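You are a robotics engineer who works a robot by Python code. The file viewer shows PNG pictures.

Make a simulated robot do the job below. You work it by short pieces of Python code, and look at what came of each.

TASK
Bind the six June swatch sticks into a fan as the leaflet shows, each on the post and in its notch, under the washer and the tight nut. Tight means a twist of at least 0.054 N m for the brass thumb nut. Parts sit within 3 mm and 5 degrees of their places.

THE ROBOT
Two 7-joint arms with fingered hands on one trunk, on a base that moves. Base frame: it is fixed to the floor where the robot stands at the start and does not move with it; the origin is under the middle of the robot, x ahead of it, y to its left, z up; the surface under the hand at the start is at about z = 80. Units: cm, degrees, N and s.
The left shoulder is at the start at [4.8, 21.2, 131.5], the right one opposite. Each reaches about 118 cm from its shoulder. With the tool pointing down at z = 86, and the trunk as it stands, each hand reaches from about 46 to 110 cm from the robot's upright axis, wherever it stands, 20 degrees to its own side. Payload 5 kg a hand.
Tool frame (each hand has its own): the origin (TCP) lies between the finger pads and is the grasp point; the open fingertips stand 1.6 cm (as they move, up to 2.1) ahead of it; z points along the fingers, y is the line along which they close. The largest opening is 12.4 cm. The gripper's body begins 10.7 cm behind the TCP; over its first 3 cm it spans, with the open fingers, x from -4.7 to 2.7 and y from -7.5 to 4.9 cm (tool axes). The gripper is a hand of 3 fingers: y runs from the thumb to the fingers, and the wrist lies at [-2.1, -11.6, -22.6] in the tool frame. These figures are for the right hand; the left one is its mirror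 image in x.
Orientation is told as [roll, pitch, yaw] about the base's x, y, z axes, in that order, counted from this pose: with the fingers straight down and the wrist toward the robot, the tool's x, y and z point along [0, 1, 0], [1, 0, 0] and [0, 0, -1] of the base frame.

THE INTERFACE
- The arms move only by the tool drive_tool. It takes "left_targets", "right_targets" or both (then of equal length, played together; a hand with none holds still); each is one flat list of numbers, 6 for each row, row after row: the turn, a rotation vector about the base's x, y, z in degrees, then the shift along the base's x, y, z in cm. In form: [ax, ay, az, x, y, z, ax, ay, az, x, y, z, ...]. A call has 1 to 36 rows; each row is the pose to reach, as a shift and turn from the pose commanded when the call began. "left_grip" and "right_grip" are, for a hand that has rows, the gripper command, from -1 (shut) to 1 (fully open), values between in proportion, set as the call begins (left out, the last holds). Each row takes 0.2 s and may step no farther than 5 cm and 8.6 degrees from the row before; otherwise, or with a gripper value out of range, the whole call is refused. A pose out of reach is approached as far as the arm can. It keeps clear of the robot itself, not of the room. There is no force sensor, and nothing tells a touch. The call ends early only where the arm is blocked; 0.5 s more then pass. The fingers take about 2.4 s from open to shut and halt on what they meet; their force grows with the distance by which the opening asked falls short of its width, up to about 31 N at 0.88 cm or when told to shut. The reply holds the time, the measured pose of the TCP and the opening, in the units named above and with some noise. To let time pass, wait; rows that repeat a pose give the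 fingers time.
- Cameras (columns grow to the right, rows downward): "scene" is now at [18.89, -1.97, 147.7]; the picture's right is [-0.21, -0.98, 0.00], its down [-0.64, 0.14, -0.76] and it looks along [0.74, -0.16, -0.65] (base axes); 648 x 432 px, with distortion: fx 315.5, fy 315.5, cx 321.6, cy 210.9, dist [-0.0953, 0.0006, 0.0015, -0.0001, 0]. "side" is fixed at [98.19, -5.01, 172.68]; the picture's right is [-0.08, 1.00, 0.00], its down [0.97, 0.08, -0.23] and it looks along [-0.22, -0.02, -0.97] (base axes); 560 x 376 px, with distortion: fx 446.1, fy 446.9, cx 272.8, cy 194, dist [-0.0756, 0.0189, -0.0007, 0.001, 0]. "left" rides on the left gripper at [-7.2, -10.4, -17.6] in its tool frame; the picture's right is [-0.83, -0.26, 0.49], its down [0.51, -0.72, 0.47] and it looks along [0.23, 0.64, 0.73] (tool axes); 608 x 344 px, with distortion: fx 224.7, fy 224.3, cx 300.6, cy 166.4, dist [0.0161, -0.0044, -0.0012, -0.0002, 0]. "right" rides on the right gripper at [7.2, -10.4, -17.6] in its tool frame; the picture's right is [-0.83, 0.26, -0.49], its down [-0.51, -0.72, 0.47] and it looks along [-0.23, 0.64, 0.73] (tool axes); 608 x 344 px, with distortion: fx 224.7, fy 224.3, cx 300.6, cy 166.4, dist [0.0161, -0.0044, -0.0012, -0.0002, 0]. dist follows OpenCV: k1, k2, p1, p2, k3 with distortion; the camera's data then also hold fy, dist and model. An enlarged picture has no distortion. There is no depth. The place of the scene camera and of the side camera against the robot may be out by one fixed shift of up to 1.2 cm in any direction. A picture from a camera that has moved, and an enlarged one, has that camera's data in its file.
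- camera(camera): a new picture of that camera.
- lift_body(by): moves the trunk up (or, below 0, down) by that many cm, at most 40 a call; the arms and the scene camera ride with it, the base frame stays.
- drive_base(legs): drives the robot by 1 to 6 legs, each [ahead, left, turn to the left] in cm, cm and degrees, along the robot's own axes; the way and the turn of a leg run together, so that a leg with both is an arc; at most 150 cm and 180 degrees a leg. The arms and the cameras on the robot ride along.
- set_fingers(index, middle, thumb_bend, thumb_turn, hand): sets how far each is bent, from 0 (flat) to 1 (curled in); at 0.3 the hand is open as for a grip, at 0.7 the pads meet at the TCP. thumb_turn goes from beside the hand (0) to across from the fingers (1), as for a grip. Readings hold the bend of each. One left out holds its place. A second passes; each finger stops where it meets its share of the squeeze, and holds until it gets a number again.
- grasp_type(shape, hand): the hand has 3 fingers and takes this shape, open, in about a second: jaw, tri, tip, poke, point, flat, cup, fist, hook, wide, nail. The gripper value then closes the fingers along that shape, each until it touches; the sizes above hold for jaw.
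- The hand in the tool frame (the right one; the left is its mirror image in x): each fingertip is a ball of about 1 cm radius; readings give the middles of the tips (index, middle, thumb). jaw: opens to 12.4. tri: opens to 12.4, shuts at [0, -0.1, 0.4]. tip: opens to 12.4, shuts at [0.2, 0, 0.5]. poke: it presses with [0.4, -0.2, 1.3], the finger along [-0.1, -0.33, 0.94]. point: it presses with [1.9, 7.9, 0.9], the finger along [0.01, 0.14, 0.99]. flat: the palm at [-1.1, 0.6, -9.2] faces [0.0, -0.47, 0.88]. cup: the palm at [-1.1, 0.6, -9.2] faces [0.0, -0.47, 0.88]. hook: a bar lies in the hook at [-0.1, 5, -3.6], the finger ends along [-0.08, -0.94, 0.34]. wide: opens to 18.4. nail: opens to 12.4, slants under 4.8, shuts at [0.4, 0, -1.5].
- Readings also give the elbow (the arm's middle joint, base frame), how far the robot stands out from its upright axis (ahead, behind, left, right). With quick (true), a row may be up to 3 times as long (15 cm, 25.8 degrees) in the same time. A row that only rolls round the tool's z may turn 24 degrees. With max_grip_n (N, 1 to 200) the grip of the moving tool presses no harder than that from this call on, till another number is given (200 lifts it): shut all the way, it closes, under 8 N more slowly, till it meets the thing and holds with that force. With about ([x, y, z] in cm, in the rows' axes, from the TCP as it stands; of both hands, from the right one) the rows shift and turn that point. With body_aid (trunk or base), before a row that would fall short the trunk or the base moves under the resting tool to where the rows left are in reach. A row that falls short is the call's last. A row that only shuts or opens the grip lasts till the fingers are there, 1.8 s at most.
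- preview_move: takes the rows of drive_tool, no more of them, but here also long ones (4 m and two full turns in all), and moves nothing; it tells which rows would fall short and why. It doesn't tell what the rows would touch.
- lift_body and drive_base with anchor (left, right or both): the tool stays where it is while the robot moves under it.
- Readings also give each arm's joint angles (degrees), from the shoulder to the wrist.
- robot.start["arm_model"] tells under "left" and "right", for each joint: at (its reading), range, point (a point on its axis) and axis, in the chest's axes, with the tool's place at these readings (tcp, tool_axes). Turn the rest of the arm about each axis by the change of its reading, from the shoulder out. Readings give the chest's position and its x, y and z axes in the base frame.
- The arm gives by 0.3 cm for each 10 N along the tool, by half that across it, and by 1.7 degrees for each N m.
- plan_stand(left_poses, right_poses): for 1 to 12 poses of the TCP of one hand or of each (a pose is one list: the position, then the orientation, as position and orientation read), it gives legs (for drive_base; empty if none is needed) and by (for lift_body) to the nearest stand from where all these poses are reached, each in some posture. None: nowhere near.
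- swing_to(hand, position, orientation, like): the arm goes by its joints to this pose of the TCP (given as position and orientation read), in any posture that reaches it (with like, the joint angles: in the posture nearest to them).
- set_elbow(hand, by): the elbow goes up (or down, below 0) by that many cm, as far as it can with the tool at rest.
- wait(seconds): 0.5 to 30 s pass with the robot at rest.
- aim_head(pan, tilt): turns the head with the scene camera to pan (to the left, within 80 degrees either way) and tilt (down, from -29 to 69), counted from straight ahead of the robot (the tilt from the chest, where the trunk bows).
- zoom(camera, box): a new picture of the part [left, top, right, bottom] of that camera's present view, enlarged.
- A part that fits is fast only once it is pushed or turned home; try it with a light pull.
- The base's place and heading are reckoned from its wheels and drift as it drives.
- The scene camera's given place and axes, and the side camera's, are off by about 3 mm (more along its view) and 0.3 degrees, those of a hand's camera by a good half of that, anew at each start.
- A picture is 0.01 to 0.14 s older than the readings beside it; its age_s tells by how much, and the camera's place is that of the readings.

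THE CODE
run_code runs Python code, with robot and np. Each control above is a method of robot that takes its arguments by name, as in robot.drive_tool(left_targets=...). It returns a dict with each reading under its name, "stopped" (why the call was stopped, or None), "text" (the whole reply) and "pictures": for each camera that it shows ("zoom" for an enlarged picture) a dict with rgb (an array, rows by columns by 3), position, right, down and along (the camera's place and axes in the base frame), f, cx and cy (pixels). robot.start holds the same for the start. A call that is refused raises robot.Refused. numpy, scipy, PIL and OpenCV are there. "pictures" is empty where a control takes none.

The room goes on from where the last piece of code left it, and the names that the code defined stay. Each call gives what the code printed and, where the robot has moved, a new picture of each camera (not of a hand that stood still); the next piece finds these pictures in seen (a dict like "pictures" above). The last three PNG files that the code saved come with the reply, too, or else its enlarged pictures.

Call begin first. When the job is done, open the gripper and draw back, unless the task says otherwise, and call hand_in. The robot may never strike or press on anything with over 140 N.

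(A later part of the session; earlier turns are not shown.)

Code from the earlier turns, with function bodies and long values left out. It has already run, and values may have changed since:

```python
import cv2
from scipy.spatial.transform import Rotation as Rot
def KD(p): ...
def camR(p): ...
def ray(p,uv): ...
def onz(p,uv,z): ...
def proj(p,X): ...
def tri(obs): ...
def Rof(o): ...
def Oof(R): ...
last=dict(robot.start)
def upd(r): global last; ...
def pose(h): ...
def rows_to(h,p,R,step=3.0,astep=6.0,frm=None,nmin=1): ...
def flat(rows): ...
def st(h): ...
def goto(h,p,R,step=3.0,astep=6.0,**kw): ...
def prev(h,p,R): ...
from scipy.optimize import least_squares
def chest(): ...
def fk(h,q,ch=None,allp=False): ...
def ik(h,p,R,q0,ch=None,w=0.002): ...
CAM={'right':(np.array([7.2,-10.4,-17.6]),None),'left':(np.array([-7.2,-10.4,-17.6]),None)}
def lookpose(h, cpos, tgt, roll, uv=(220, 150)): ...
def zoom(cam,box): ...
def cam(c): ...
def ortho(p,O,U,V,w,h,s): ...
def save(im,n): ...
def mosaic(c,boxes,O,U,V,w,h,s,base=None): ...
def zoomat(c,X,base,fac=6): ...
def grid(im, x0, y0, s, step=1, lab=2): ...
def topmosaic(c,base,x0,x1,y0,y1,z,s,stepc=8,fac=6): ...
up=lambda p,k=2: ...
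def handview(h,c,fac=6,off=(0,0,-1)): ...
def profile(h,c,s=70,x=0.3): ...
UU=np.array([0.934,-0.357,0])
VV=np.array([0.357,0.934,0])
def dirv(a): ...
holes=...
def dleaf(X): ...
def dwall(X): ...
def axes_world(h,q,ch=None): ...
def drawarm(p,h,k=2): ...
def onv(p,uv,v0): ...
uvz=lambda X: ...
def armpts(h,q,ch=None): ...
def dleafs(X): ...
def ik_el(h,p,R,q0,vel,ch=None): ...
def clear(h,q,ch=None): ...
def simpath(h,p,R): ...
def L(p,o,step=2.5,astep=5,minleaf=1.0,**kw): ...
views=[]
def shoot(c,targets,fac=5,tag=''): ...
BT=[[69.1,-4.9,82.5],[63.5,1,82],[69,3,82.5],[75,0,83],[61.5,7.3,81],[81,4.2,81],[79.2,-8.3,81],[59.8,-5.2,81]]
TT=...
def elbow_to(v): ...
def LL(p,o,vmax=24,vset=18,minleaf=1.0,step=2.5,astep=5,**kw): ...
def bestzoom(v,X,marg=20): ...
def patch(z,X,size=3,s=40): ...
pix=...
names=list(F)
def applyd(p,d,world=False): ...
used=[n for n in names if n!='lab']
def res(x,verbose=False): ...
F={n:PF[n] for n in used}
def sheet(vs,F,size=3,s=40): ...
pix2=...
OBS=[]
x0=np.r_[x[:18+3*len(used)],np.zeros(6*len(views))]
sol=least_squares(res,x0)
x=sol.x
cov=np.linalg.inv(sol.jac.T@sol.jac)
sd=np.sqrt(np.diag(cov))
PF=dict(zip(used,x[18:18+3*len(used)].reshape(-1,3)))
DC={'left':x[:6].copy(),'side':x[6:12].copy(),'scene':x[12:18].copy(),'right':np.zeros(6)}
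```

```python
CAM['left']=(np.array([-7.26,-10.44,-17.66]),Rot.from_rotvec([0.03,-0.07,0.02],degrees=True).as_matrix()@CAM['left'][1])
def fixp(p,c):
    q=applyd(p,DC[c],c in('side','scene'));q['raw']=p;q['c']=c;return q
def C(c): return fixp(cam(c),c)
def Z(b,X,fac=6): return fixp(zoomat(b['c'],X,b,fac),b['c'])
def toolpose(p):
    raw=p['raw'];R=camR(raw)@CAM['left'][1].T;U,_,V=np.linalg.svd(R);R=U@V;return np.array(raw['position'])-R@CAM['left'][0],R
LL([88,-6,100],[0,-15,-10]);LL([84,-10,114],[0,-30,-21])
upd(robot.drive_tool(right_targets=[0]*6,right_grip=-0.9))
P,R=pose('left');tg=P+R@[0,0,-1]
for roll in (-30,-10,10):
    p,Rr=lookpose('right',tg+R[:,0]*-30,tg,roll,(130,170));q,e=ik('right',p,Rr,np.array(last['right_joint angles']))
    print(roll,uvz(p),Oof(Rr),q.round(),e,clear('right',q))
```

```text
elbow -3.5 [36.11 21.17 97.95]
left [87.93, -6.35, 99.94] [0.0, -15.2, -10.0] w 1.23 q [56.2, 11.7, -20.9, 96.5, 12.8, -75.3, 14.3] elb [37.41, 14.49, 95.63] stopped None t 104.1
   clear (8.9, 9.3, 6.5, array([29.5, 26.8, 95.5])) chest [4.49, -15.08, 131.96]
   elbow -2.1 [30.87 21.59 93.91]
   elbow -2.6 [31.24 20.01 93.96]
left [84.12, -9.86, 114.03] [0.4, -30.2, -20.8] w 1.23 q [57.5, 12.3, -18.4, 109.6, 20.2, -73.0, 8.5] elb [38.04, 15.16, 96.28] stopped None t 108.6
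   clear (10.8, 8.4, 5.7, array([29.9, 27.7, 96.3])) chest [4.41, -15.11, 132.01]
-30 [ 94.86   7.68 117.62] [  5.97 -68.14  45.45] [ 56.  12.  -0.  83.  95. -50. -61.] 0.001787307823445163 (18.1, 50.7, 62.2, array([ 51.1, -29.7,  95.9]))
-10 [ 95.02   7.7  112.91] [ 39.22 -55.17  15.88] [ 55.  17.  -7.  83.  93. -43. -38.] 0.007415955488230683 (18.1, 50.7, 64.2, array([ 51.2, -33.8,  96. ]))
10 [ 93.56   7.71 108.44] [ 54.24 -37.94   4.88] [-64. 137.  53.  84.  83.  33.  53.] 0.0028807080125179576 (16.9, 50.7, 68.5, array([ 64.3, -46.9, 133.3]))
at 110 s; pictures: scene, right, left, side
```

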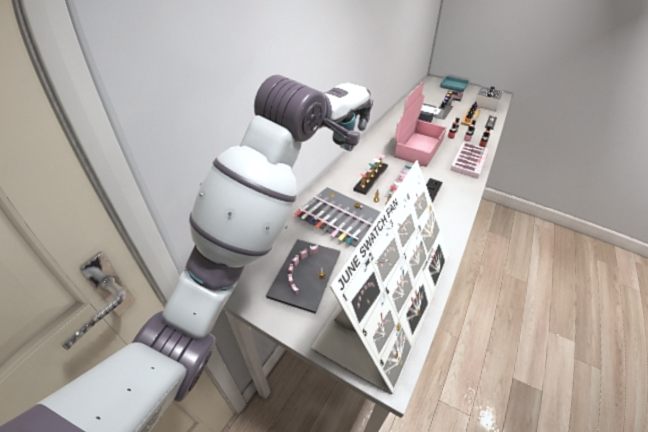

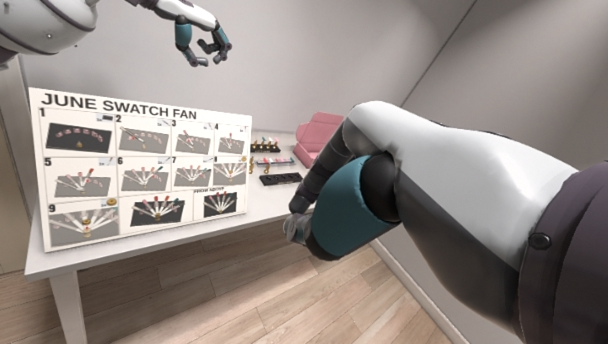

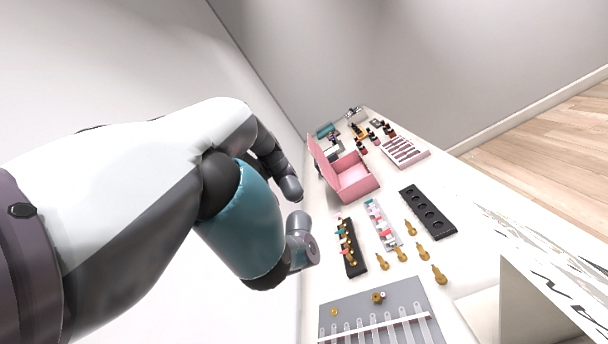

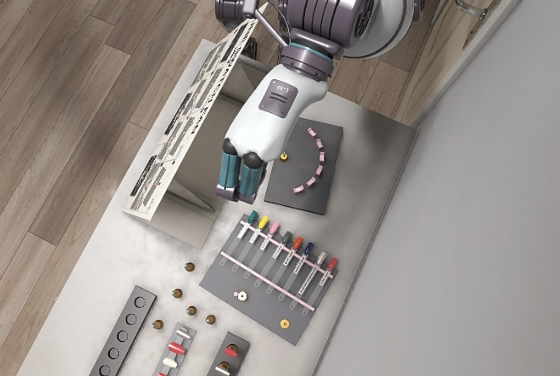

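```python
p,Rr=lookpose('right',tg+R[:,0]*-32,tg,-30,(130,170))
r=goto('right',p-VV*12+[0,0,3],Rr);r=goto('right',p,Rr)
def profileL(s=110,x=-0.4):
    b=C('right');P,R=toolpose(C('left'));z=Z(b,P+R@[0,0,-1.2])
    im,_=ortho(z,P+R@np.array([x,-5,-3.2]),R[:,1],R[:,2],10,3.7,s)
    for y in range(-4,5): cv2.line(im,(int((y+5)*s),0),(int((y+5)*s),12),(0,255,0),1)
    for zz in range(-3,1): cv2.line(im,(0,int((zz+3.2)*s)),(20,int((zz+3.2)*s)),(0,255,0),1)
    for t in last['left_fingertips'][::2]: cv2.circle(im,(int((t[1]+5)*s),int((t[2]+3.2)*s)),s,(255,0,0),1)
    return im
ims=[]
for g in [-0.82,-0.68,-0.92]:
    upd(robot.drive_tool(left_targets=[0]*6,left_grip=g));upd(robot.wait(seconds=0.6))
    print(g,last['left_width'],last['left_fingertips']);ims.append(profileL())
save(np.vstack(ims),'a.png')
```

```text
right [86.35, -39.67, 120.39] [6.0, -68.1, 45.5] w 0.75 q [54.4, 37.2, -12.1, 87.5, 125.8, -40.2, -66.5] elb [31.13, -64.68, 101.68] stopped None t 114.8
right [90.75, -28.67, 117.65] [6.1, -68.2, 45.6] w 0.75 q [58.3, 28.3, -18.7, 84.0, 119.8, -34.9, -68.2] elb [35.96, -58.1, 99.83] stopped None t 116.3
-0.82 1.23 [[-0.6, 1.63, -1.35], [1.26, -0.37, -5.59], [-0.36, -1.62, -1.72]]
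-0.68 1.75 [[-0.47, 1.99, -1.42], [1.26, -0.37, -5.59], [-0.32, -1.97, -1.71]]
-0.92 0.45 [[-0.57, 1.27, -1.36], [1.28, -0.5, -5.7], [-0.31, -1.32, -1.69]]
at 121 s; pictures: scene, right, left, side, a.png
```

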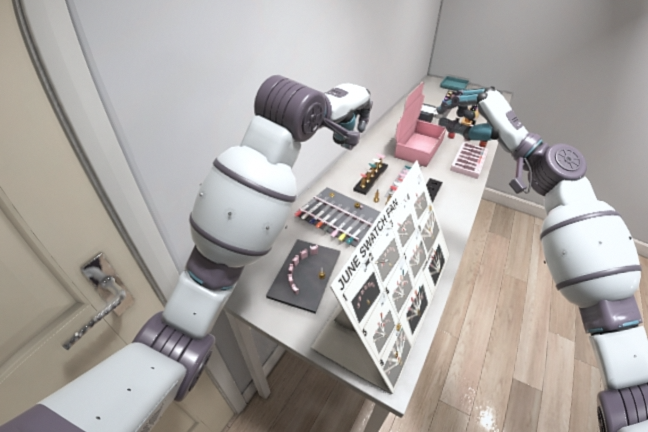

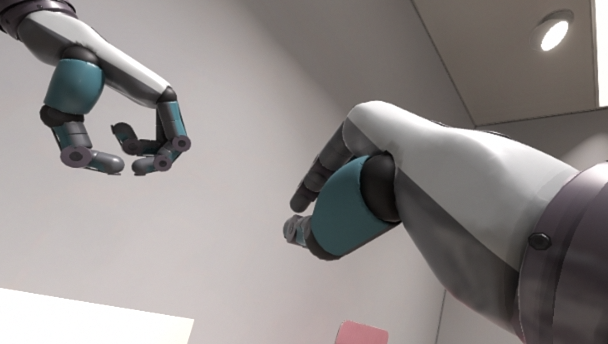

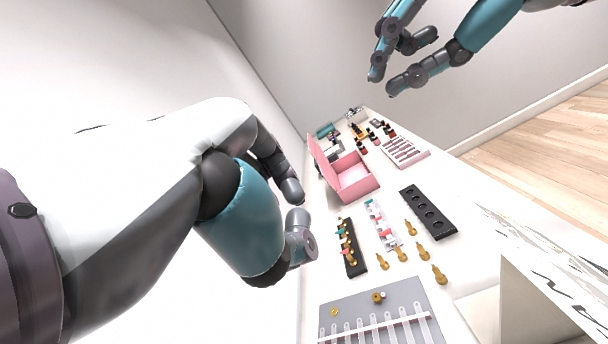

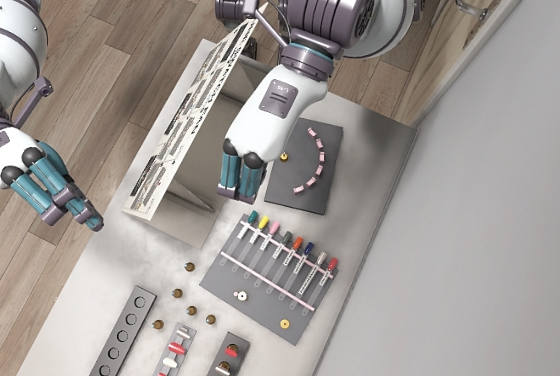

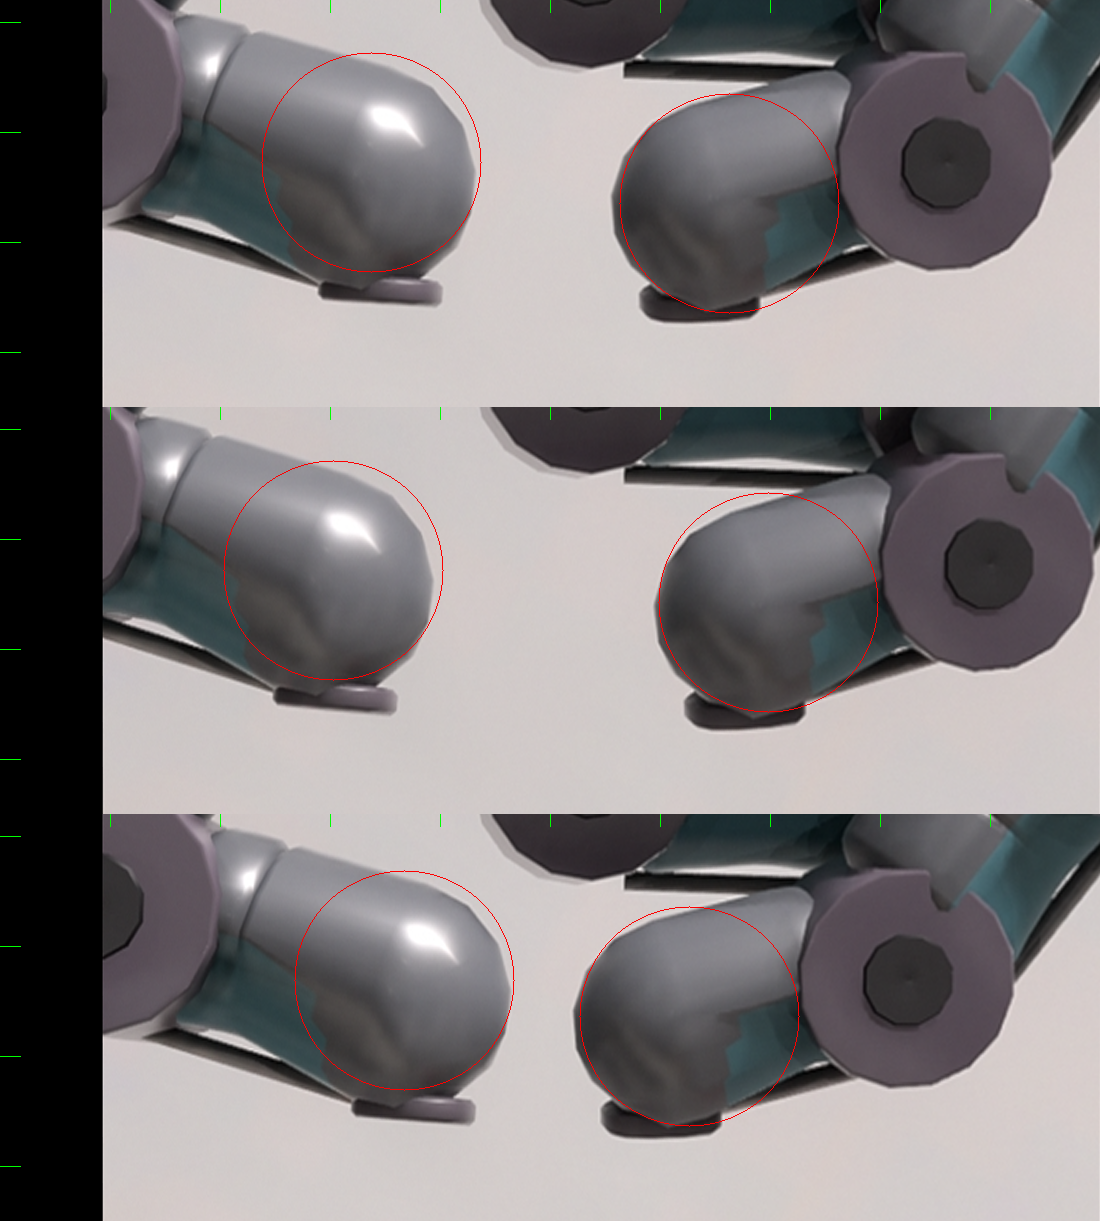

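```python
P,R=pose('right');r=goto('right',P-VV*16-UU*14+[0,0,2],Rof([5,-50,35]))
POST=PF['post'].copy()
TH=[137,115,93,71,49,27]
FN={'sh':np.r_[POST[:2],82.7]}
for k,th in enumerate(TH): FN[k]=np.r_[POST[:2],82.7+0.2*k]+8*dirv(th)
save(sheet([views[i] for i in (0,1,2,3,4,5)],FN,3,65),'a.png')
```

```text
right [71.75, -38.61, 119.87] [4.6, -50.2, 35.0] w 0.75 q [56.8, 73.3, -38.0, 120.5, 70.9, -9.9, 10.7] elb [18.25, -81.49, 120.57] stopped None t 122.6
at 123 s; pictures: scene, right, side, a.png
```

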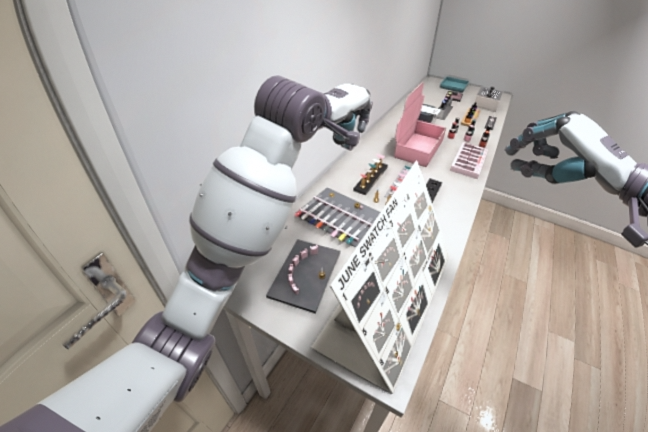

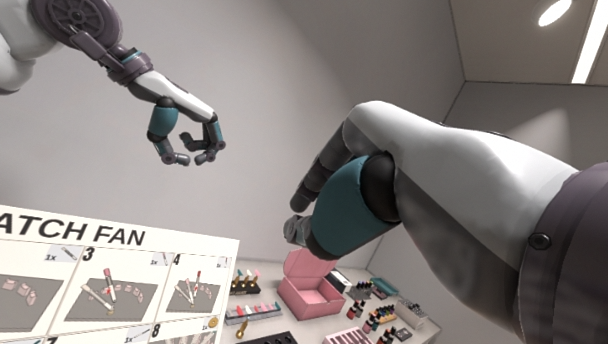

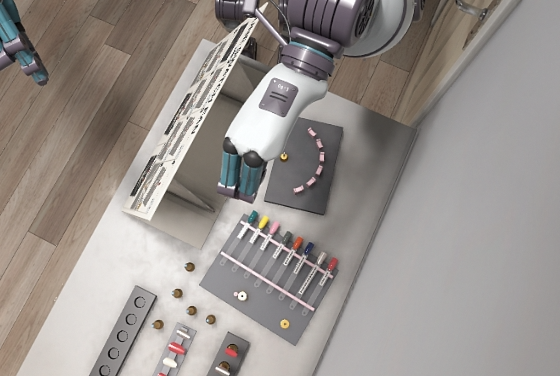

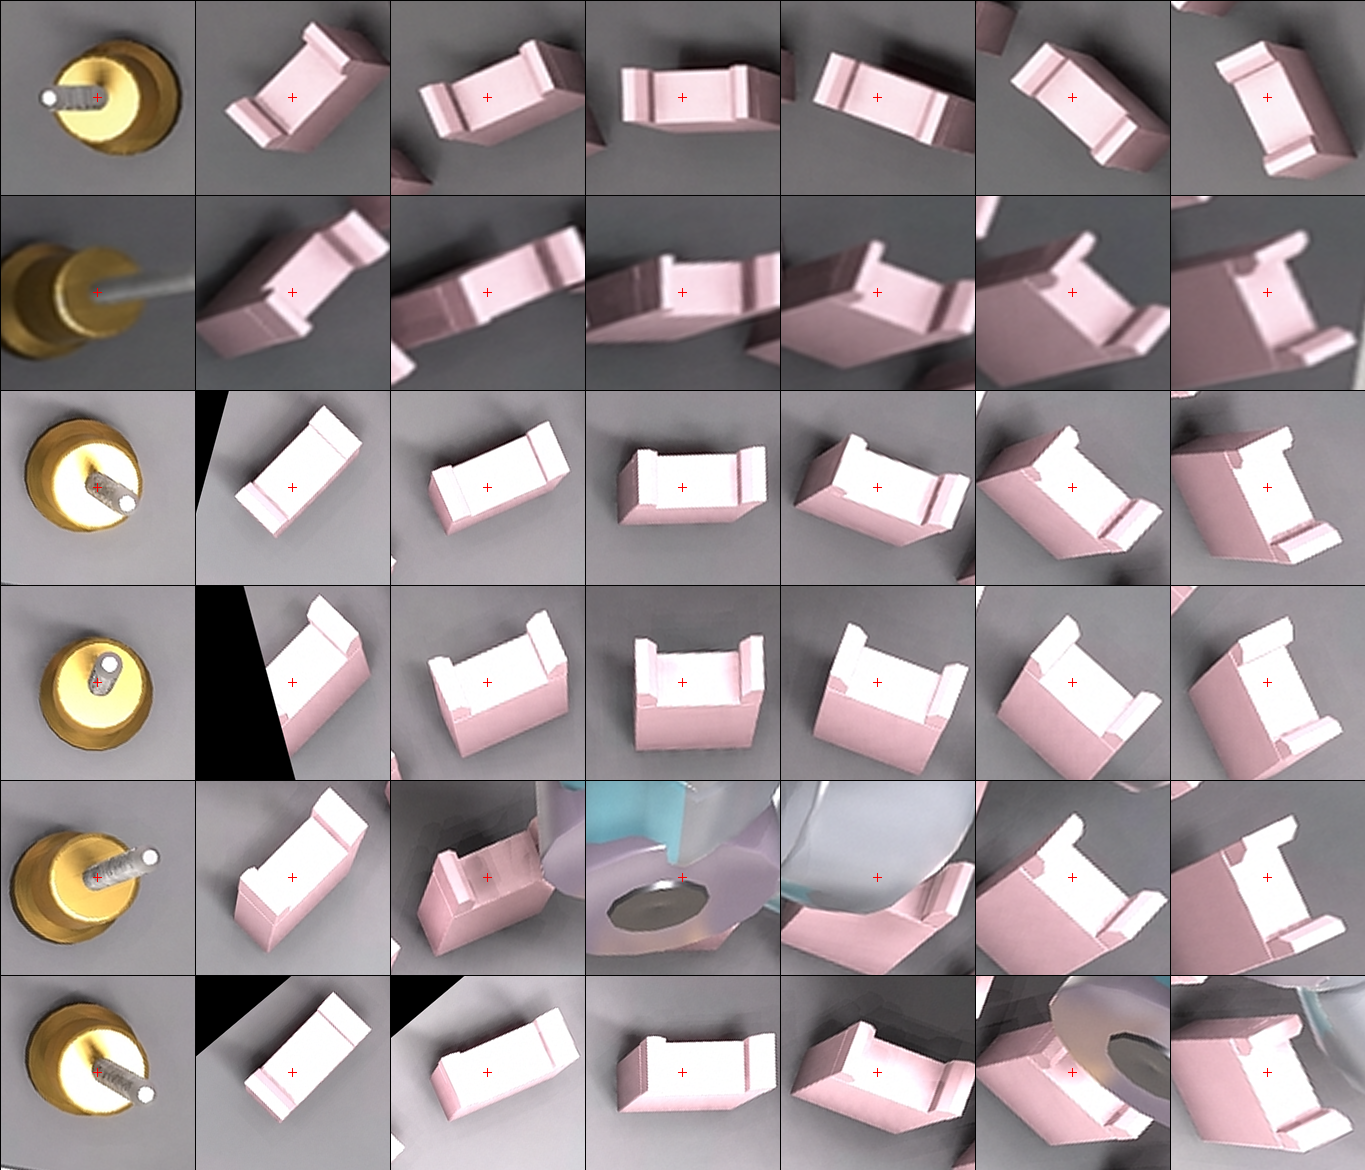

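```python
from scipy import ndimage as ndi
from scipy.optimize import minimize
TH=[135.7-22*k for k in range(6)];ZS=81.92
def stick_model(L0=0.3,L1=9.5):
    P=[];N=[];W=[]
    for t in np.linspace(0,2*np.pi,32,endpoint=False): P.append([.23*np.cos(t),.23*np.sin(t),0]);N.append([np.cos(t),np.sin(t),0]);W.append(1.5)
    for t in np.linspace(np.pi/2,1.5*np.pi,20): P.append([.54*np.cos(t),.54*np.sin(t),0]);N.append([np.cos(t),np.sin(t),0]);W.append(1)
    for a in np.arange(L0,L1,0.2):
        for s in(-1,1): P.append([a,.54*s,0]);N.append([0,s,0]);W.append(0.7)
    return np.array(P),np.array(N,float),np.array(W)
def Rz(a): return Rot.from_euler('z',a,degrees=True).as_matrix()
def topview(z,X,w,h,s,th=0):
    U=dirv(th);V=-dirv(th+90);im,m=ortho(z,np.array(X)-U*w/2-V*h/2,U,V,w,h,s);return im,m
def multi_top(zs,X,w,h,s,th=0):
    out=None
    for z in zs:
        im,m=topview(z,X,w,h,s,th)
        if out is None: out=im.copy();done=m.copy()
        else: k=m&~done;out[k]=im[k];done|=m
    return out
def fit_stick_img(im,s,c0,L1=9.5,rng=0.35):
    # im: stick along +x, hole near pixel c0
    g=cv2.GaussianBlur(im.astype(np.float32).mean(2),(0,0),s*0.025);gx=cv2.Sobel(g,5,1,0);gy=cv2.Sobel(g,5,0,1)
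    P,N,W=stick_model(L1=L1)
    def score(x):
        R=Rz(x[2]);Q=P@R.T+[x[0],x[1],0];n=N@R.T;u=c0[0]+Q[:,0]*s;v=c0[1]-Q[:,1]*s
        d=ndi.map_coordinates(gx,[v,u],order=1)*n[:,0]-ndi.map_coordinates(gy,[v,u],order=1)*n[:,1]
        d[32:]*=-1
        return -(np.tanh(d/25)*W).sum()
    best=min(((score([a,b,t]),a,b,t) for a in np.arange(-rng,rng+.01,.05) for b in np.arange(-rng,rng+.01,.05) for t in np.arange(-3,3.1,.75)))
    r=minimize(score,best[1:],method='Nelder-Mead',options=dict(initial_simplex=np.array(best[1:])+np.array([[0,0,0],[.03,0,0],[0,.03,0],[0,0,.3]])))
    x=r.x;Q=P@Rz(x[2]).T+[x[0],x[1],0];o=im.copy()
    for q in Q: cv2.circle(o,(int(round(c0[0]+q[0]*s)),int(round(c0[1]-q[1]*s))),1,(255,0,0),-1)
    return x,-r.fun,o
def fit_stick(zs,H,th,L1=9.5,s=70,rng=.35):
    im=multi_top(zs,np.array(H)+dirv(th)*6,15,2.4,s,th);x,sc,o=fit_stick_img(im,s,(1.5*s,1.2*s),L1,rng)
    return np.array(H)+Rz(th)@[x[0],x[1],0],th+x[2],sc,o
sz=[fixp(z,'side') for z in views[0]['zs']]
ST={};ims=[]
for n,(x_,y_) in holes.items():
    H=np.array([x_+.15,y_+.05,ZS]);zs=sorted(sz,key=lambda z:np.linalg.norm(proj(z,H+dirv(153)*4)[0]-[280,188]))
    H,th,sc,o=fit_stick(zs,H,153);ST[n]=(H,th);ims.append(o);print(n,H,round(th,2),round(sc))
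save(np.vstack(ims),'a.png')
LL([90,-3,100],[0,-10,10]);H,th=ST['diam']
LL(H+dirv(th)*5.7+[0,0,6],[0,0,th-90])
```

```text
coral [101.03   1.48  81.92] 152.66 111
diam [99.95 -1.06 81.92] 151.48 115
harb [98.35 -3.33 81.92] 153.92 111
ember [97.27 -5.86 81.92] 152.75 110
slate [96.19 -8.4  81.92] 151.47 111
quartz [ 94.56 -10.67  81.92] 153.76 111
lemon [ 93.48 -13.21  81.92] 152.54 110
teal [ 92.4  -15.74  81.92] 151.39 111
   elbow -2.2 [31.46 21.85 94.71]
   elbow -2.1 [31.42 20.74 94.42]
   elbow -1.9 [32.76 20.1  95.3 ]
left [89.9, -3.14, 99.99] [0.1, -9.8, 10.4] w 0.45 q [60.3, 8.7, -21.8, 90.9, -1.1, -85.5, 29.7] elb [39.86, 12.18, 97.53] stopped None t 129.1
   clear (8.9, 10.6, 6.8, array([32.9, 25.5, 97.5])) chest [4.49, -15.02, 132.01]
   elbow -1.8 [34.08 20.15 96.07]
   elbow -2.0 [35.1  20.67 97.28]
left [94.95, 1.82, 87.81] [0.1, 0.3, 61.2] w 0.45 q [70.5, 0.2, -21.2, 55.0, -19.2, -94.1, 73.1] elb [45.53, 4.64, 103.74] stopped None t 134.7
   clear (7.2, 12.3, 13.6, array([ 40.8,  20.9, 103.6])) chest [4.42, -15.05, 131.89]
at 135 s; pictures: scene, left, side, a.png
```

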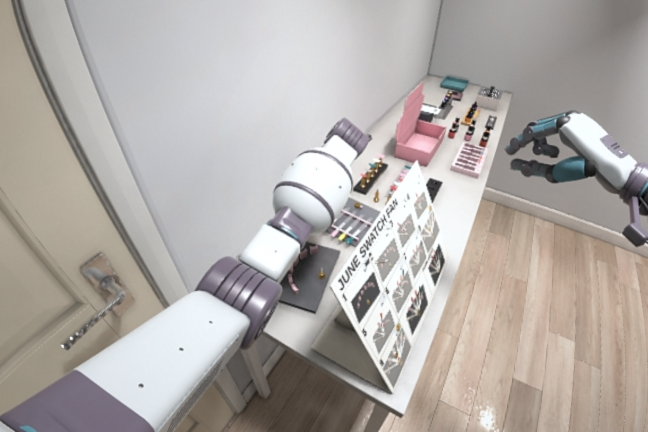

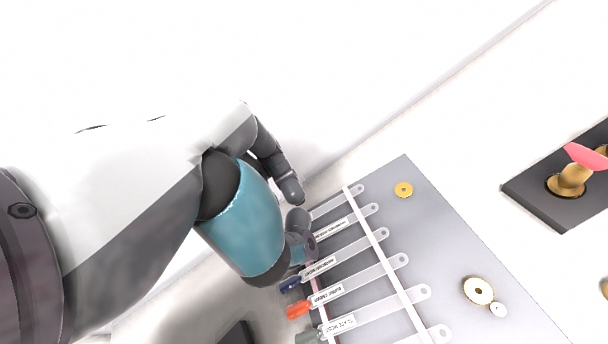

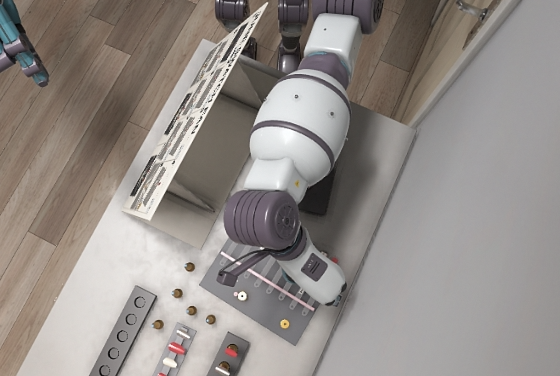

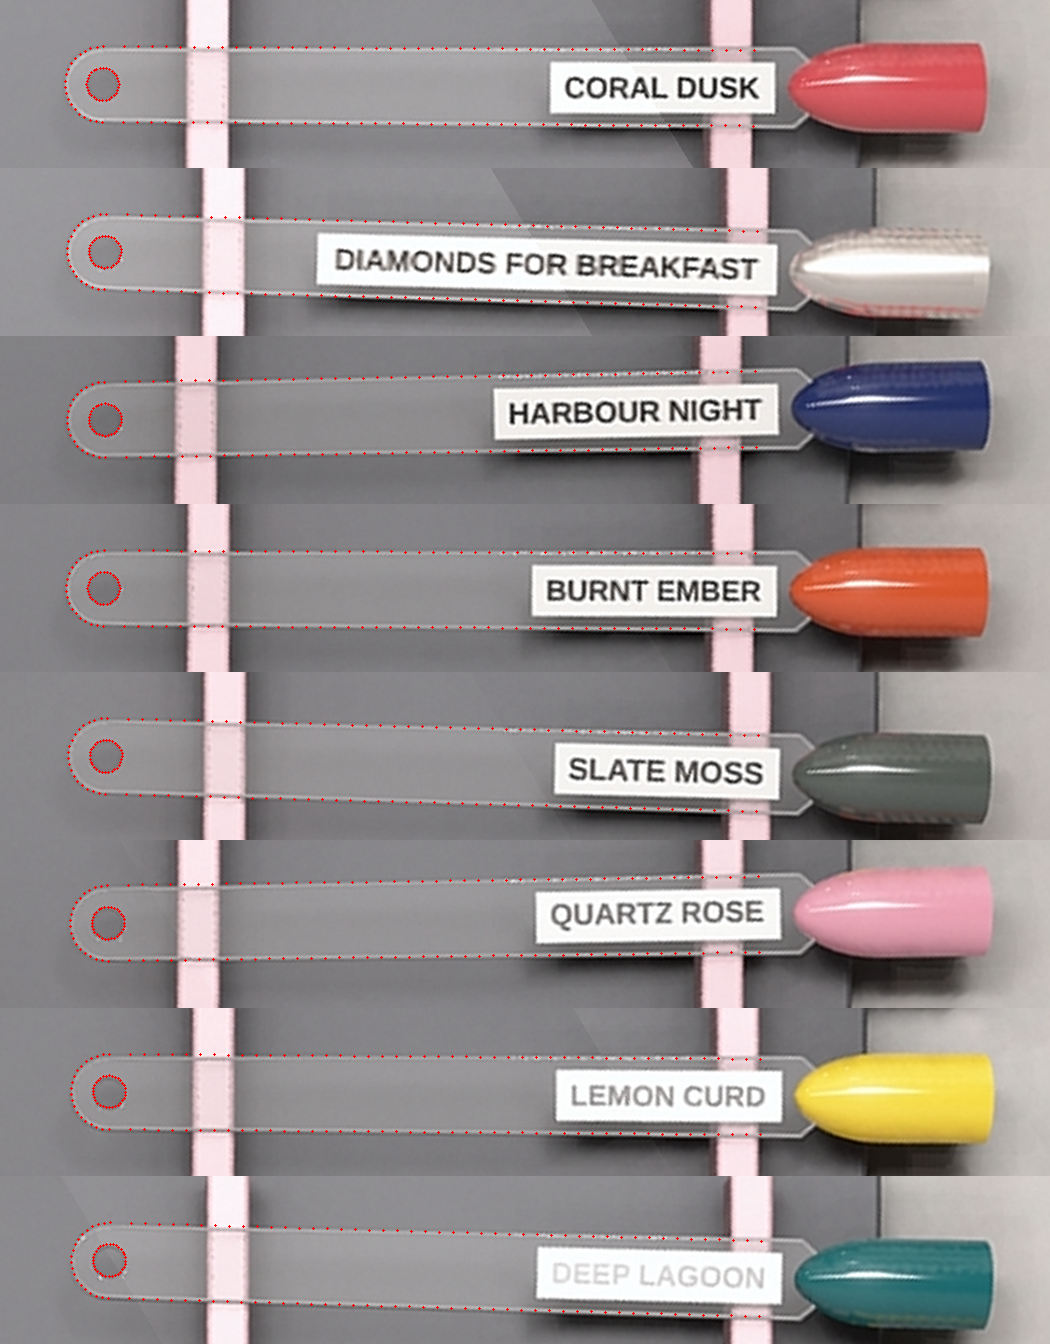

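```python
def tp(n=3):
    Ps=[];Rs=[]
    for i in range(n):
        P,R=toolpose(C('left'));Ps.append(P);Rs.append(R)
    return np.mean(Ps,0),Rot.from_matrix(Rs).mean().as_matrix()
def rel(d,rv=(0,0,0),n=1,hold=1,**kw):
    rows=[np.r_[np.array(rv)*(i+1)/n,np.array(d)*(i+1)/n] for i in range(n)];rows+=[rows[-1]]*hold
    r=upd(robot.drive_tool(left_targets=flat(rows),**kw))
    if r['stopped']: print('STOPPED',r['stopped'])
    return r
def fine(p,R,tol=0.035,atol=0.25,it=5,step=0.8,verbose=True):
    for i in range(it+1):
        P,Ra=tp();d=np.array(p)-P;rv=Rot.from_matrix(R@Ra.T).as_rotvec(degrees=True)
        if verbose: print('  err',d,rv)
        if (np.abs(d).max()<tol and np.abs(rv).max()<atol) or i==it: break
        n=int(max(1,np.ceil(np.linalg.norm(d)/step),np.ceil(np.linalg.norm(rv)/3)))
        r=rel(d,rv if np.abs(rv).max()>atol*0.6 else (0,0,0),n)
        if r['stopped']: break
    return P,Ra
for i in range(5): print(toolpose(C('left'))[0],Oof(toolpose(C('left'))[1]))
rel([0,0,0],left_grip=-0.8);print(last['left_width'],last['left_fingertips'])
def nails():
    i,_,t=np.array(last['left_fingertips']);return np.array([(i[0]+t[0])/2,(t[1]+0.63+i[1]-0.81)/2,-0.58]),(i[1]-0.81)-(t[1]+0.63)
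print(nails())
H,th=ST['diam'];Rg=Rof([0,0,th-90]);G=H+dirv(th)*5.3+[0,0,-0.1]
fine(G-Rg@nails()[0]+[0,0,1.5],Rg)
b=C('left');z=Z(b,G,4);save(up(z),'a.png');print(last['left_width'],last['left_fingertips'])
```

```text
[94.99  1.74 87.85] [ 0.21  0.16 61.22]
[94.99  1.74 87.85] [ 0.21  0.16 61.22]
[94.99  1.74 87.85] [ 0.21  0.16 61.22]
[94.99  1.74 87.85] [ 0.21  0.16 61.22]
[94.99  1.74 87.85] [ 0.21  0.16 61.22]
1.11 [[-0.46, 1.64, -1.45], [1.28, -0.5, -5.7], [-0.28, -1.65, -1.58]]
(array([-0.37, -0.1 , -0.58]), np.float64(1.8499999999999999))
  err [ 0.02  0.21 -5.09] [ 0.07 -0.1   0.31]
  err [ 0.03 -0.09  0.  ] [ 0.03 -0.2  -0.18]
  err [ 0.03 -0.04 -0.09] [ 0.06 -0.2  -0.2 ]
  err [0.03 0.04 0.11] [-0.01  0.22  0.22]
  err [ 0.04 -0.15 -0.04] [0.08 0.18 0.26]
  err [0.02 0.09 0.09] [-0.43 -0.27 -0.24]
1.11 [[-0.46, 1.64, -1.45], [1.28, -0.5, -5.7], [-0.28, -1.65, -1.58]]
at 139 s; pictures: scene, left, side, a.png
```

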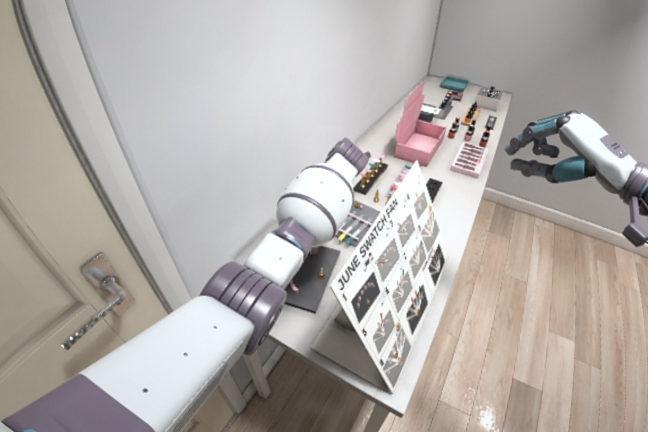

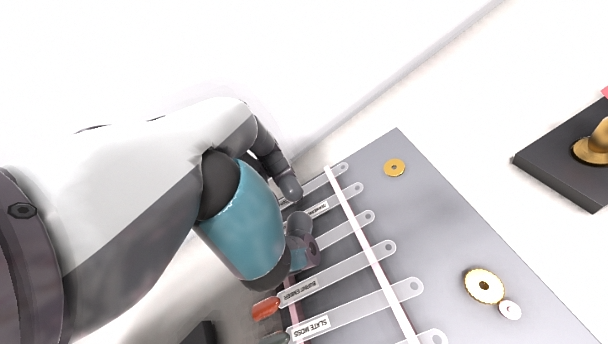

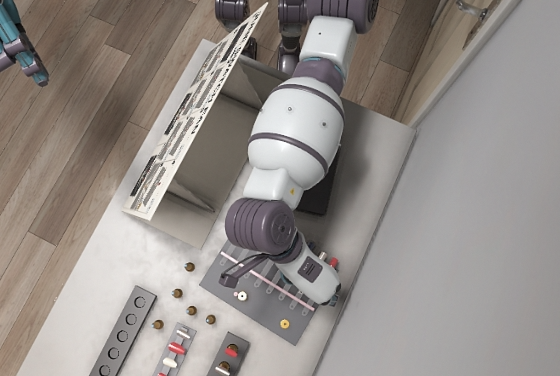

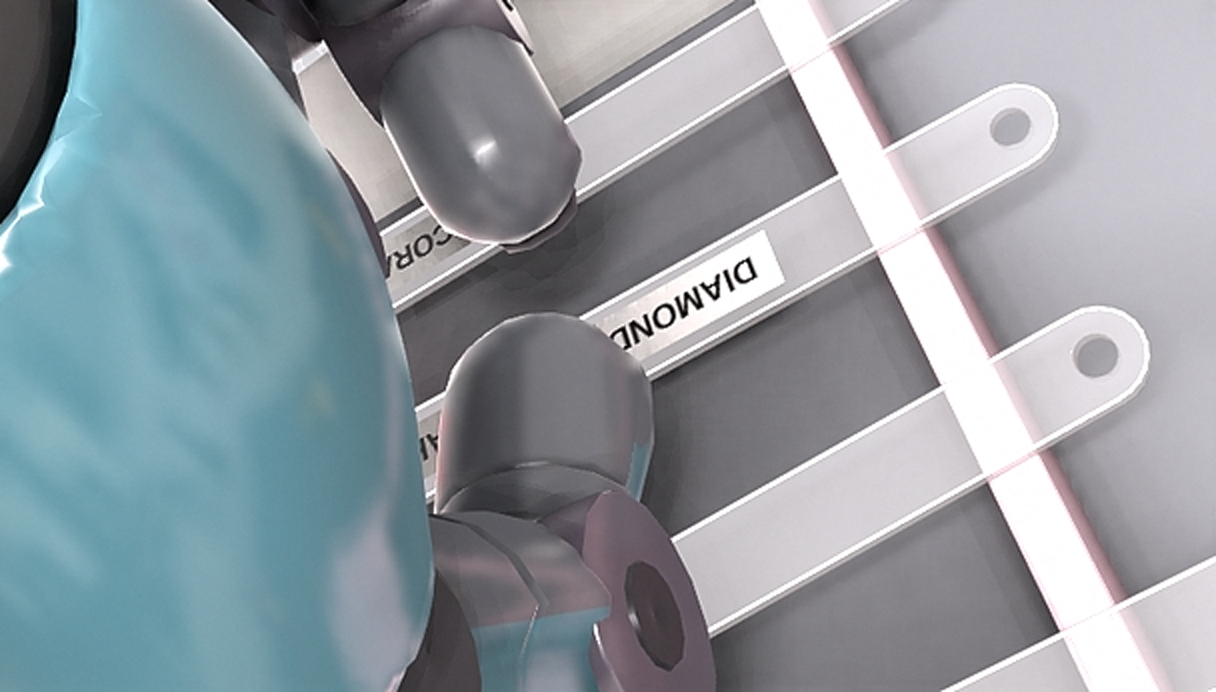

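```python
def look_stick(H,th,L1=3.5,fac=5,rng=.35):
    b=C('left');z=Z(b,np.array(H)+dirv(th)*2,fac);return fit_stick([z],H,th,L1,rng=rng)+(b,z)
def rep(tag):
    Hh,t,sc,o,b,z=look_stick(*ST['harb']);P,R=toolpose(b);print(tag,P,Oof(R),'reading',last['left_position'],'stick',Hh,round(t,2),'in tool',R.T@(Hh-P),last['t'])
rep('now')
for i in range(3): upd(robot.wait(seconds=0.5));rep('wait')
for i in range(3): rel([0,0,0]);rep('zero')
for i in range(4): rel([0,0.05,0]);rep('+y.05')
for i in range(4): rel([0,0,-0.05]);rep('-z.05')
save(np.zeros((8,8,3)),'a.png')
```

```text
now [94.99  1.65 82.65] [ 0.44 -0.26 61.72] reading [95.1, 1.68, 82.71] stick [98.34 -3.39 81.92] 153.94 in tool [-5.34 -2.86  0.68] 139.2
wait [95.    1.66 82.69] [ 0.41 -0.27 61.71] reading [95.11, 1.69, 82.76] stick [98.34 -3.39 81.92] 154.03 in tool [-5.34 -2.86  0.72] 139.7
wait [95.    1.67 82.7 ] [ 0.41 -0.28 61.72] reading [94.97, 1.74, 82.52] stick [98.34 -3.39 81.92] 154.23 in tool [-5.34 -2.88  0.73] 140.2
wait [95.    1.67 82.7 ] [ 0.41 -0.28 61.72] reading [94.97, 1.74, 82.52] stick [98.34 -3.39 81.92] 153.92 in tool [-5.34 -2.88  0.73] 140.7
zero [95.    1.67 82.7 ] [ 0.41 -0.28 61.72] reading [94.97, 1.74, 82.52] stick [98.34 -3.39 81.92] 153.92 in tool [-5.34 -2.88  0.73] 141.2
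zero [95.    1.67 82.7 ] [ 0.41 -0.28 61.72] reading [94.97, 1.74, 82.52] stick [98.34 -3.39 81.92] 154.15 in tool [-5.34 -2.88  0.73] 141.7
zero [95.    1.67 82.7 ] [ 0.41 -0.27 61.72] reading [94.97, 1.74, 82.52] stick [98.34 -3.39 81.92] 154.09 in tool [-5.34 -2.87  0.73] 142.2
+y.05 [95.    1.67 82.7 ] [ 0.41 -0.27 61.72] reading [94.97, 1.74, 82.52] stick [98.34 -3.39 81.92] 154.22 in tool [-5.34 -2.88  0.73] 142.7
+y.05 [95.05  1.73 82.71] [ 0.42 -0.24 61.75] reading [95.08, 1.76, 82.72] stick [98.4  -3.42 81.92] 154.01 in tool [-5.4  -2.96  0.74] 143.2
+y.05 [95.04  1.72 82.7 ] [ 0.43 -0.25 61.76] reading [95.08, 1.76, 82.71] stick [98.4  -3.43 81.92] 153.97 in tool [-5.4  -2.96  0.73] 143.7
+y.05 [95.17  1.77 82.83] [ 0.46 -0.29 61.6 ] reading [95.21, 1.96, 82.75] stick [98.44 -3.46 81.92] 154.06 in tool [-5.37 -3.06  0.85] 144.4
-z.05 [95.04  1.87 82.66] [ 0.52 -0.32 61.69] reading [95.1, 1.9, 82.67] stick [98.31 -3.43 81.92] 153.78 in tool [-5.4  -3.11  0.68] 144.9
-z.05 [94.89  1.9  82.66] [ 0.47 -0.27 61.71] reading [95.12, 1.92, 82.62] stick [98.21 -3.34 81.92] 153.87 in tool [-5.41 -3.04  0.68] 145.4
-z.05 [95.07  2.03 82.6 ] [ 0.45 -0.33 61.62] reading [95.17, 1.97, 82.7] stick [98.4  -3.25 81.92] 153.95 in tool [-5.44 -3.07  0.62] 146.0
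-z.05 [95.07  2.02 82.6 ] [ 0.43 -0.33 61.61] reading [95.16, 1.95, 82.7] stick [98.34 -3.26 81.92] 153.76 in tool [-5.39 -3.09  0.62] 146.5
at 147 s; pictures: scene, side, a.png
```

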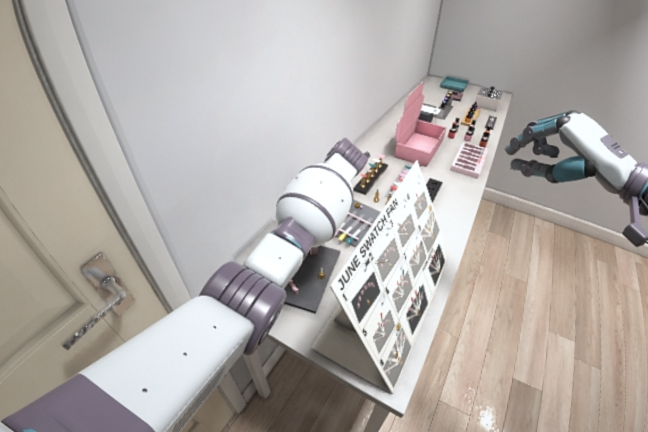

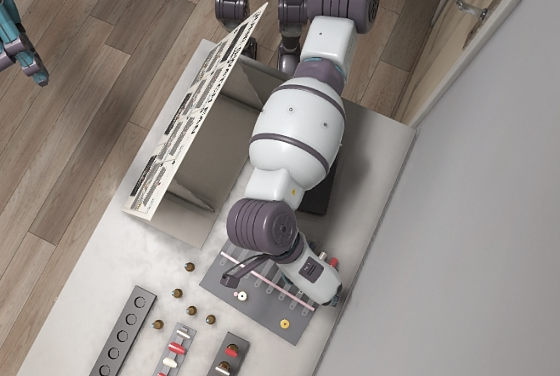

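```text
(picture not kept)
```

```python
EST={'P':None,'R':None,'n':0}
def meas():
    P,R=toolpose(C('left'));P2,R2=pose('left');return (P+P2)/2,Rot.from_matrix([R,R2]).mean().as_matrix()
def est_reset():
    EST['P'],EST['R']=meas();EST['n']=1
def mv(d,rv=(0,0,0),step=0.6,hold=1,**kw):
    d=np.array(d,float);rv=np.array(rv,float)
    n=int(max(1,np.ceil(np.linalg.norm(d)/step),np.ceil(np.linalg.norm(rv)/3)));n=min(n,34)
    r=rel(d,rv,n,hold,**kw);P,R=meas()
    EST['n']=min(EST['n']+1,5 if np.linalg.norm(d)<2.5 else 2);k=1/EST['n']
    Pp=EST['P']+d;EST['P']=Pp+k*(P-Pp);EST['R']=R;EST['innov']=P-Pp;return r
def to(p,R=None,**kw):
    rv=np.zeros(3) if R is None else Rot.from_matrix(R@EST['R'].T).as_rotvec(degrees=True)
    if np.abs(rv).max()<0.3: rv=np.zeros(3)
    return mv(np.array(p)-EST['P'],rv,**kw)
def overlay(z,k=2):
    im=up(z,k).copy();P,R=toolpose(z)
    for t,rad in zip(np.array(last['left_fingertips'])[::2],(1.05,1.08)):
        X=P+R@t;v=X-z['position'];v/=np.linalg.norm(v);e1=np.cross(v,[0,0,1.]);e1/=np.linalg.norm(e1);e2=np.cross(v,e1)
        uv=proj(z,[X+rad*(e1*np.cos(a)+e2*np.sin(a)) for a in np.linspace(0,6.3,50)])*k+(k-1)/2
        cv2.polylines(im,[uv.astype(np.int32)],False,(255,0,0),1)
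    return im
def hv(fac=4,off=(-2.2,0,-0.6)):
    b=C('left');P,R=toolpose(b);return Z(b,P+R@np.array(off),fac)
est_reset()
rel([0,0,0],left_grip=-0.85);rel([0,0,0]);print(last['left_width'],last['left_fingertips'],nails())
Pg=G-Rg@nails()[0]
for h in (1.2,0.9,0.7,0.55):
    to(Pg+[0,0,h],Rg);print(h,EST['P']-Pg,EST['innov'],Oof(EST['R']))
z=hv();save(overlay(z),'a.png')
Hh,t,sc,o,b,z=look_stick(*ST['diam']);P,R=toolpose(b);print(Hh,t,R.T@(Hh-P));save(o,'b.png')
```

```text
1.0 [[-0.49, 1.42, -1.46], [1.28, -0.5, -5.7], [-0.29, -1.55, -1.59]] (array([-0.39, -0.16, -0.58]), np.float64(1.5299999999999998))
1.2 [-0.02 -0.1   1.16] [-0.05 -0.19 -0.08] [ 0.07  0.13 61.65]
0.9 [-0.02  0.03  0.87] [-0.05  0.09 -0.09] [ 0.12  0.09 61.6 ]
0.7 [-0.01 -0.02  0.69] [-0.02 -0.07 -0.04] [ 0.2   0.13 61.58]
0.55 [-0.01 -0.01  0.53] [-0.05 -0.06 -0.1 ] [ 0.17  0.15 61.67]
[100.    -1.14  81.92] 151.81610975025612 [-5.8  -0.2  -0.19]
at 150 s; pictures: scene, left, side, a.png, b.png
```

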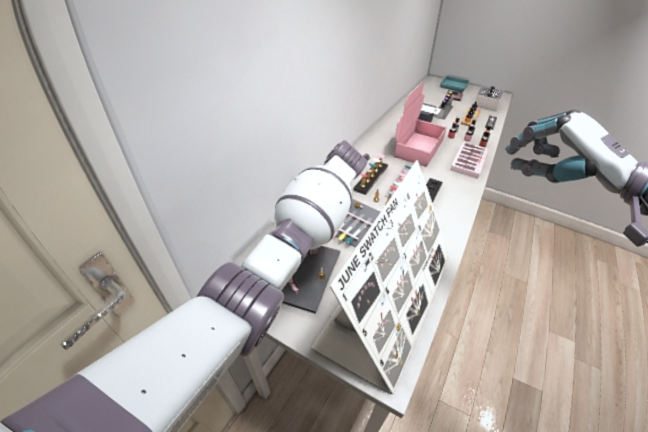

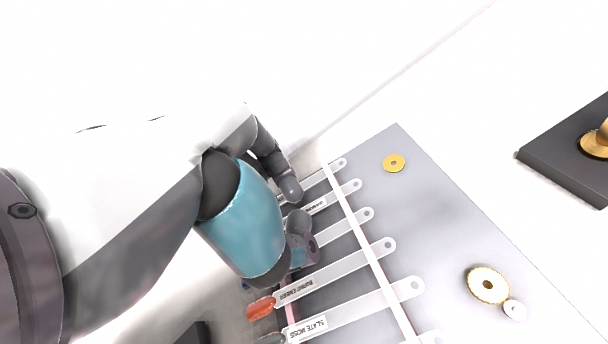

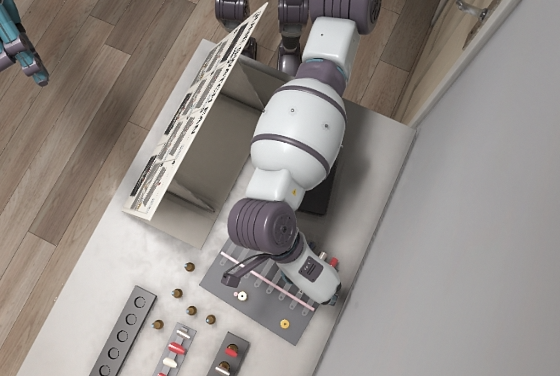

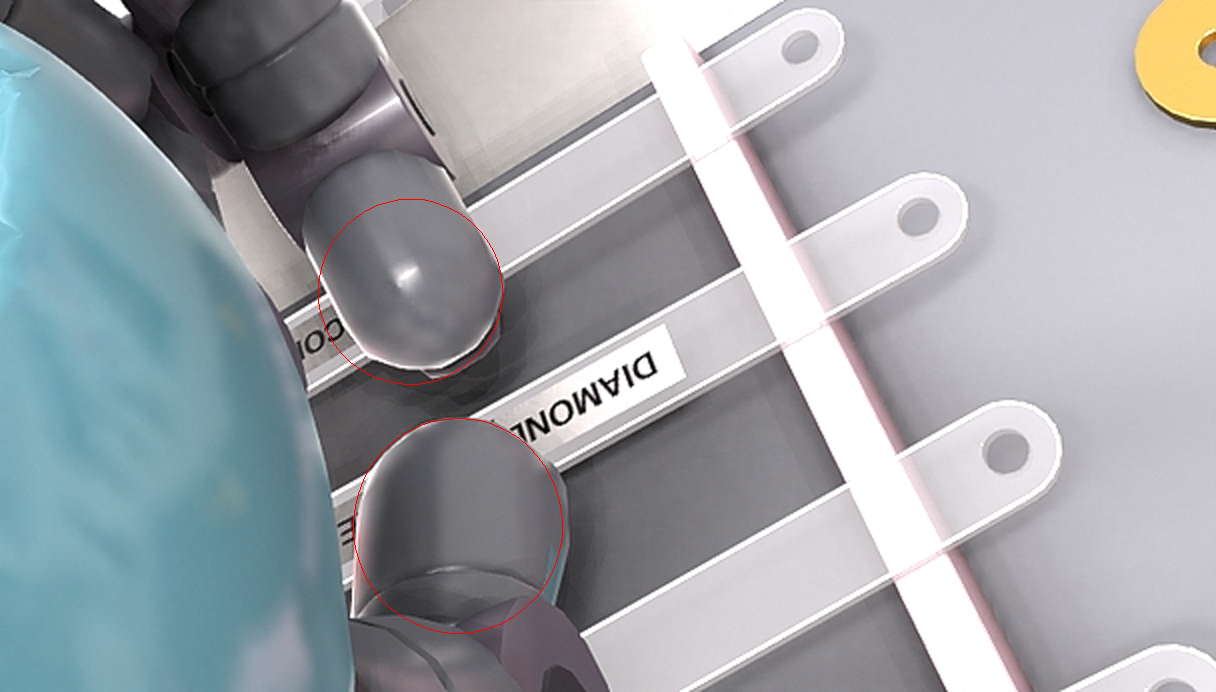

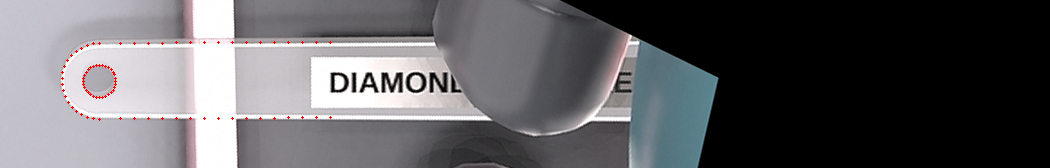

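```python
Pg=G-Rg@np.array([-0.4,-0.11,-0.58])
for h in (0.25,0.0):
    to(Pg+[0,0,h],Rg);print(h,EST['P']-Pg,EST['innov'],Oof(EST['R']),last['left_fingertips'])
z=hv();save(overlay(z),'a.png')
for n in ('diam','harb','coral'):
    Hh,t,sc,o,b,z=look_stick(*ST[n]);P,R=toolpose(b);print(n,Hh-ST[n][0],t-ST[n][1],R.T@(Hh-P))
```

```text
0.25 [ 0.   -0.03  0.24] [ 0.01 -0.13 -0.03] [ 0.11  0.16 61.65] [[-0.49, 1.42, -1.46], [1.28, -0.5, -5.7], [-0.29, -1.55, -1.59]]
0.0 [ 0.02 -0.    0.03] [ 0.09 -0.01  0.17] [-0.03  0.1  61.71] [[-0.47, 1.56, -1.51], [1.28, -0.5, -5.7], [-0.29, -1.55, -1.59]]
diam [ 0.03 -0.2   0.  ] 0.2040897159660915 [-5.72 -0.16 -0.51]
harb [ 0.   -0.19  0.  ] 0.19217265300036956 [-5.36 -2.92 -0.5 ]
coral [ 0.11 -0.18  0.  ] 0.1270701748970282 [-5.53  2.64 -0.51]
at 151 s; pictures: scene, left, side, a.png
```

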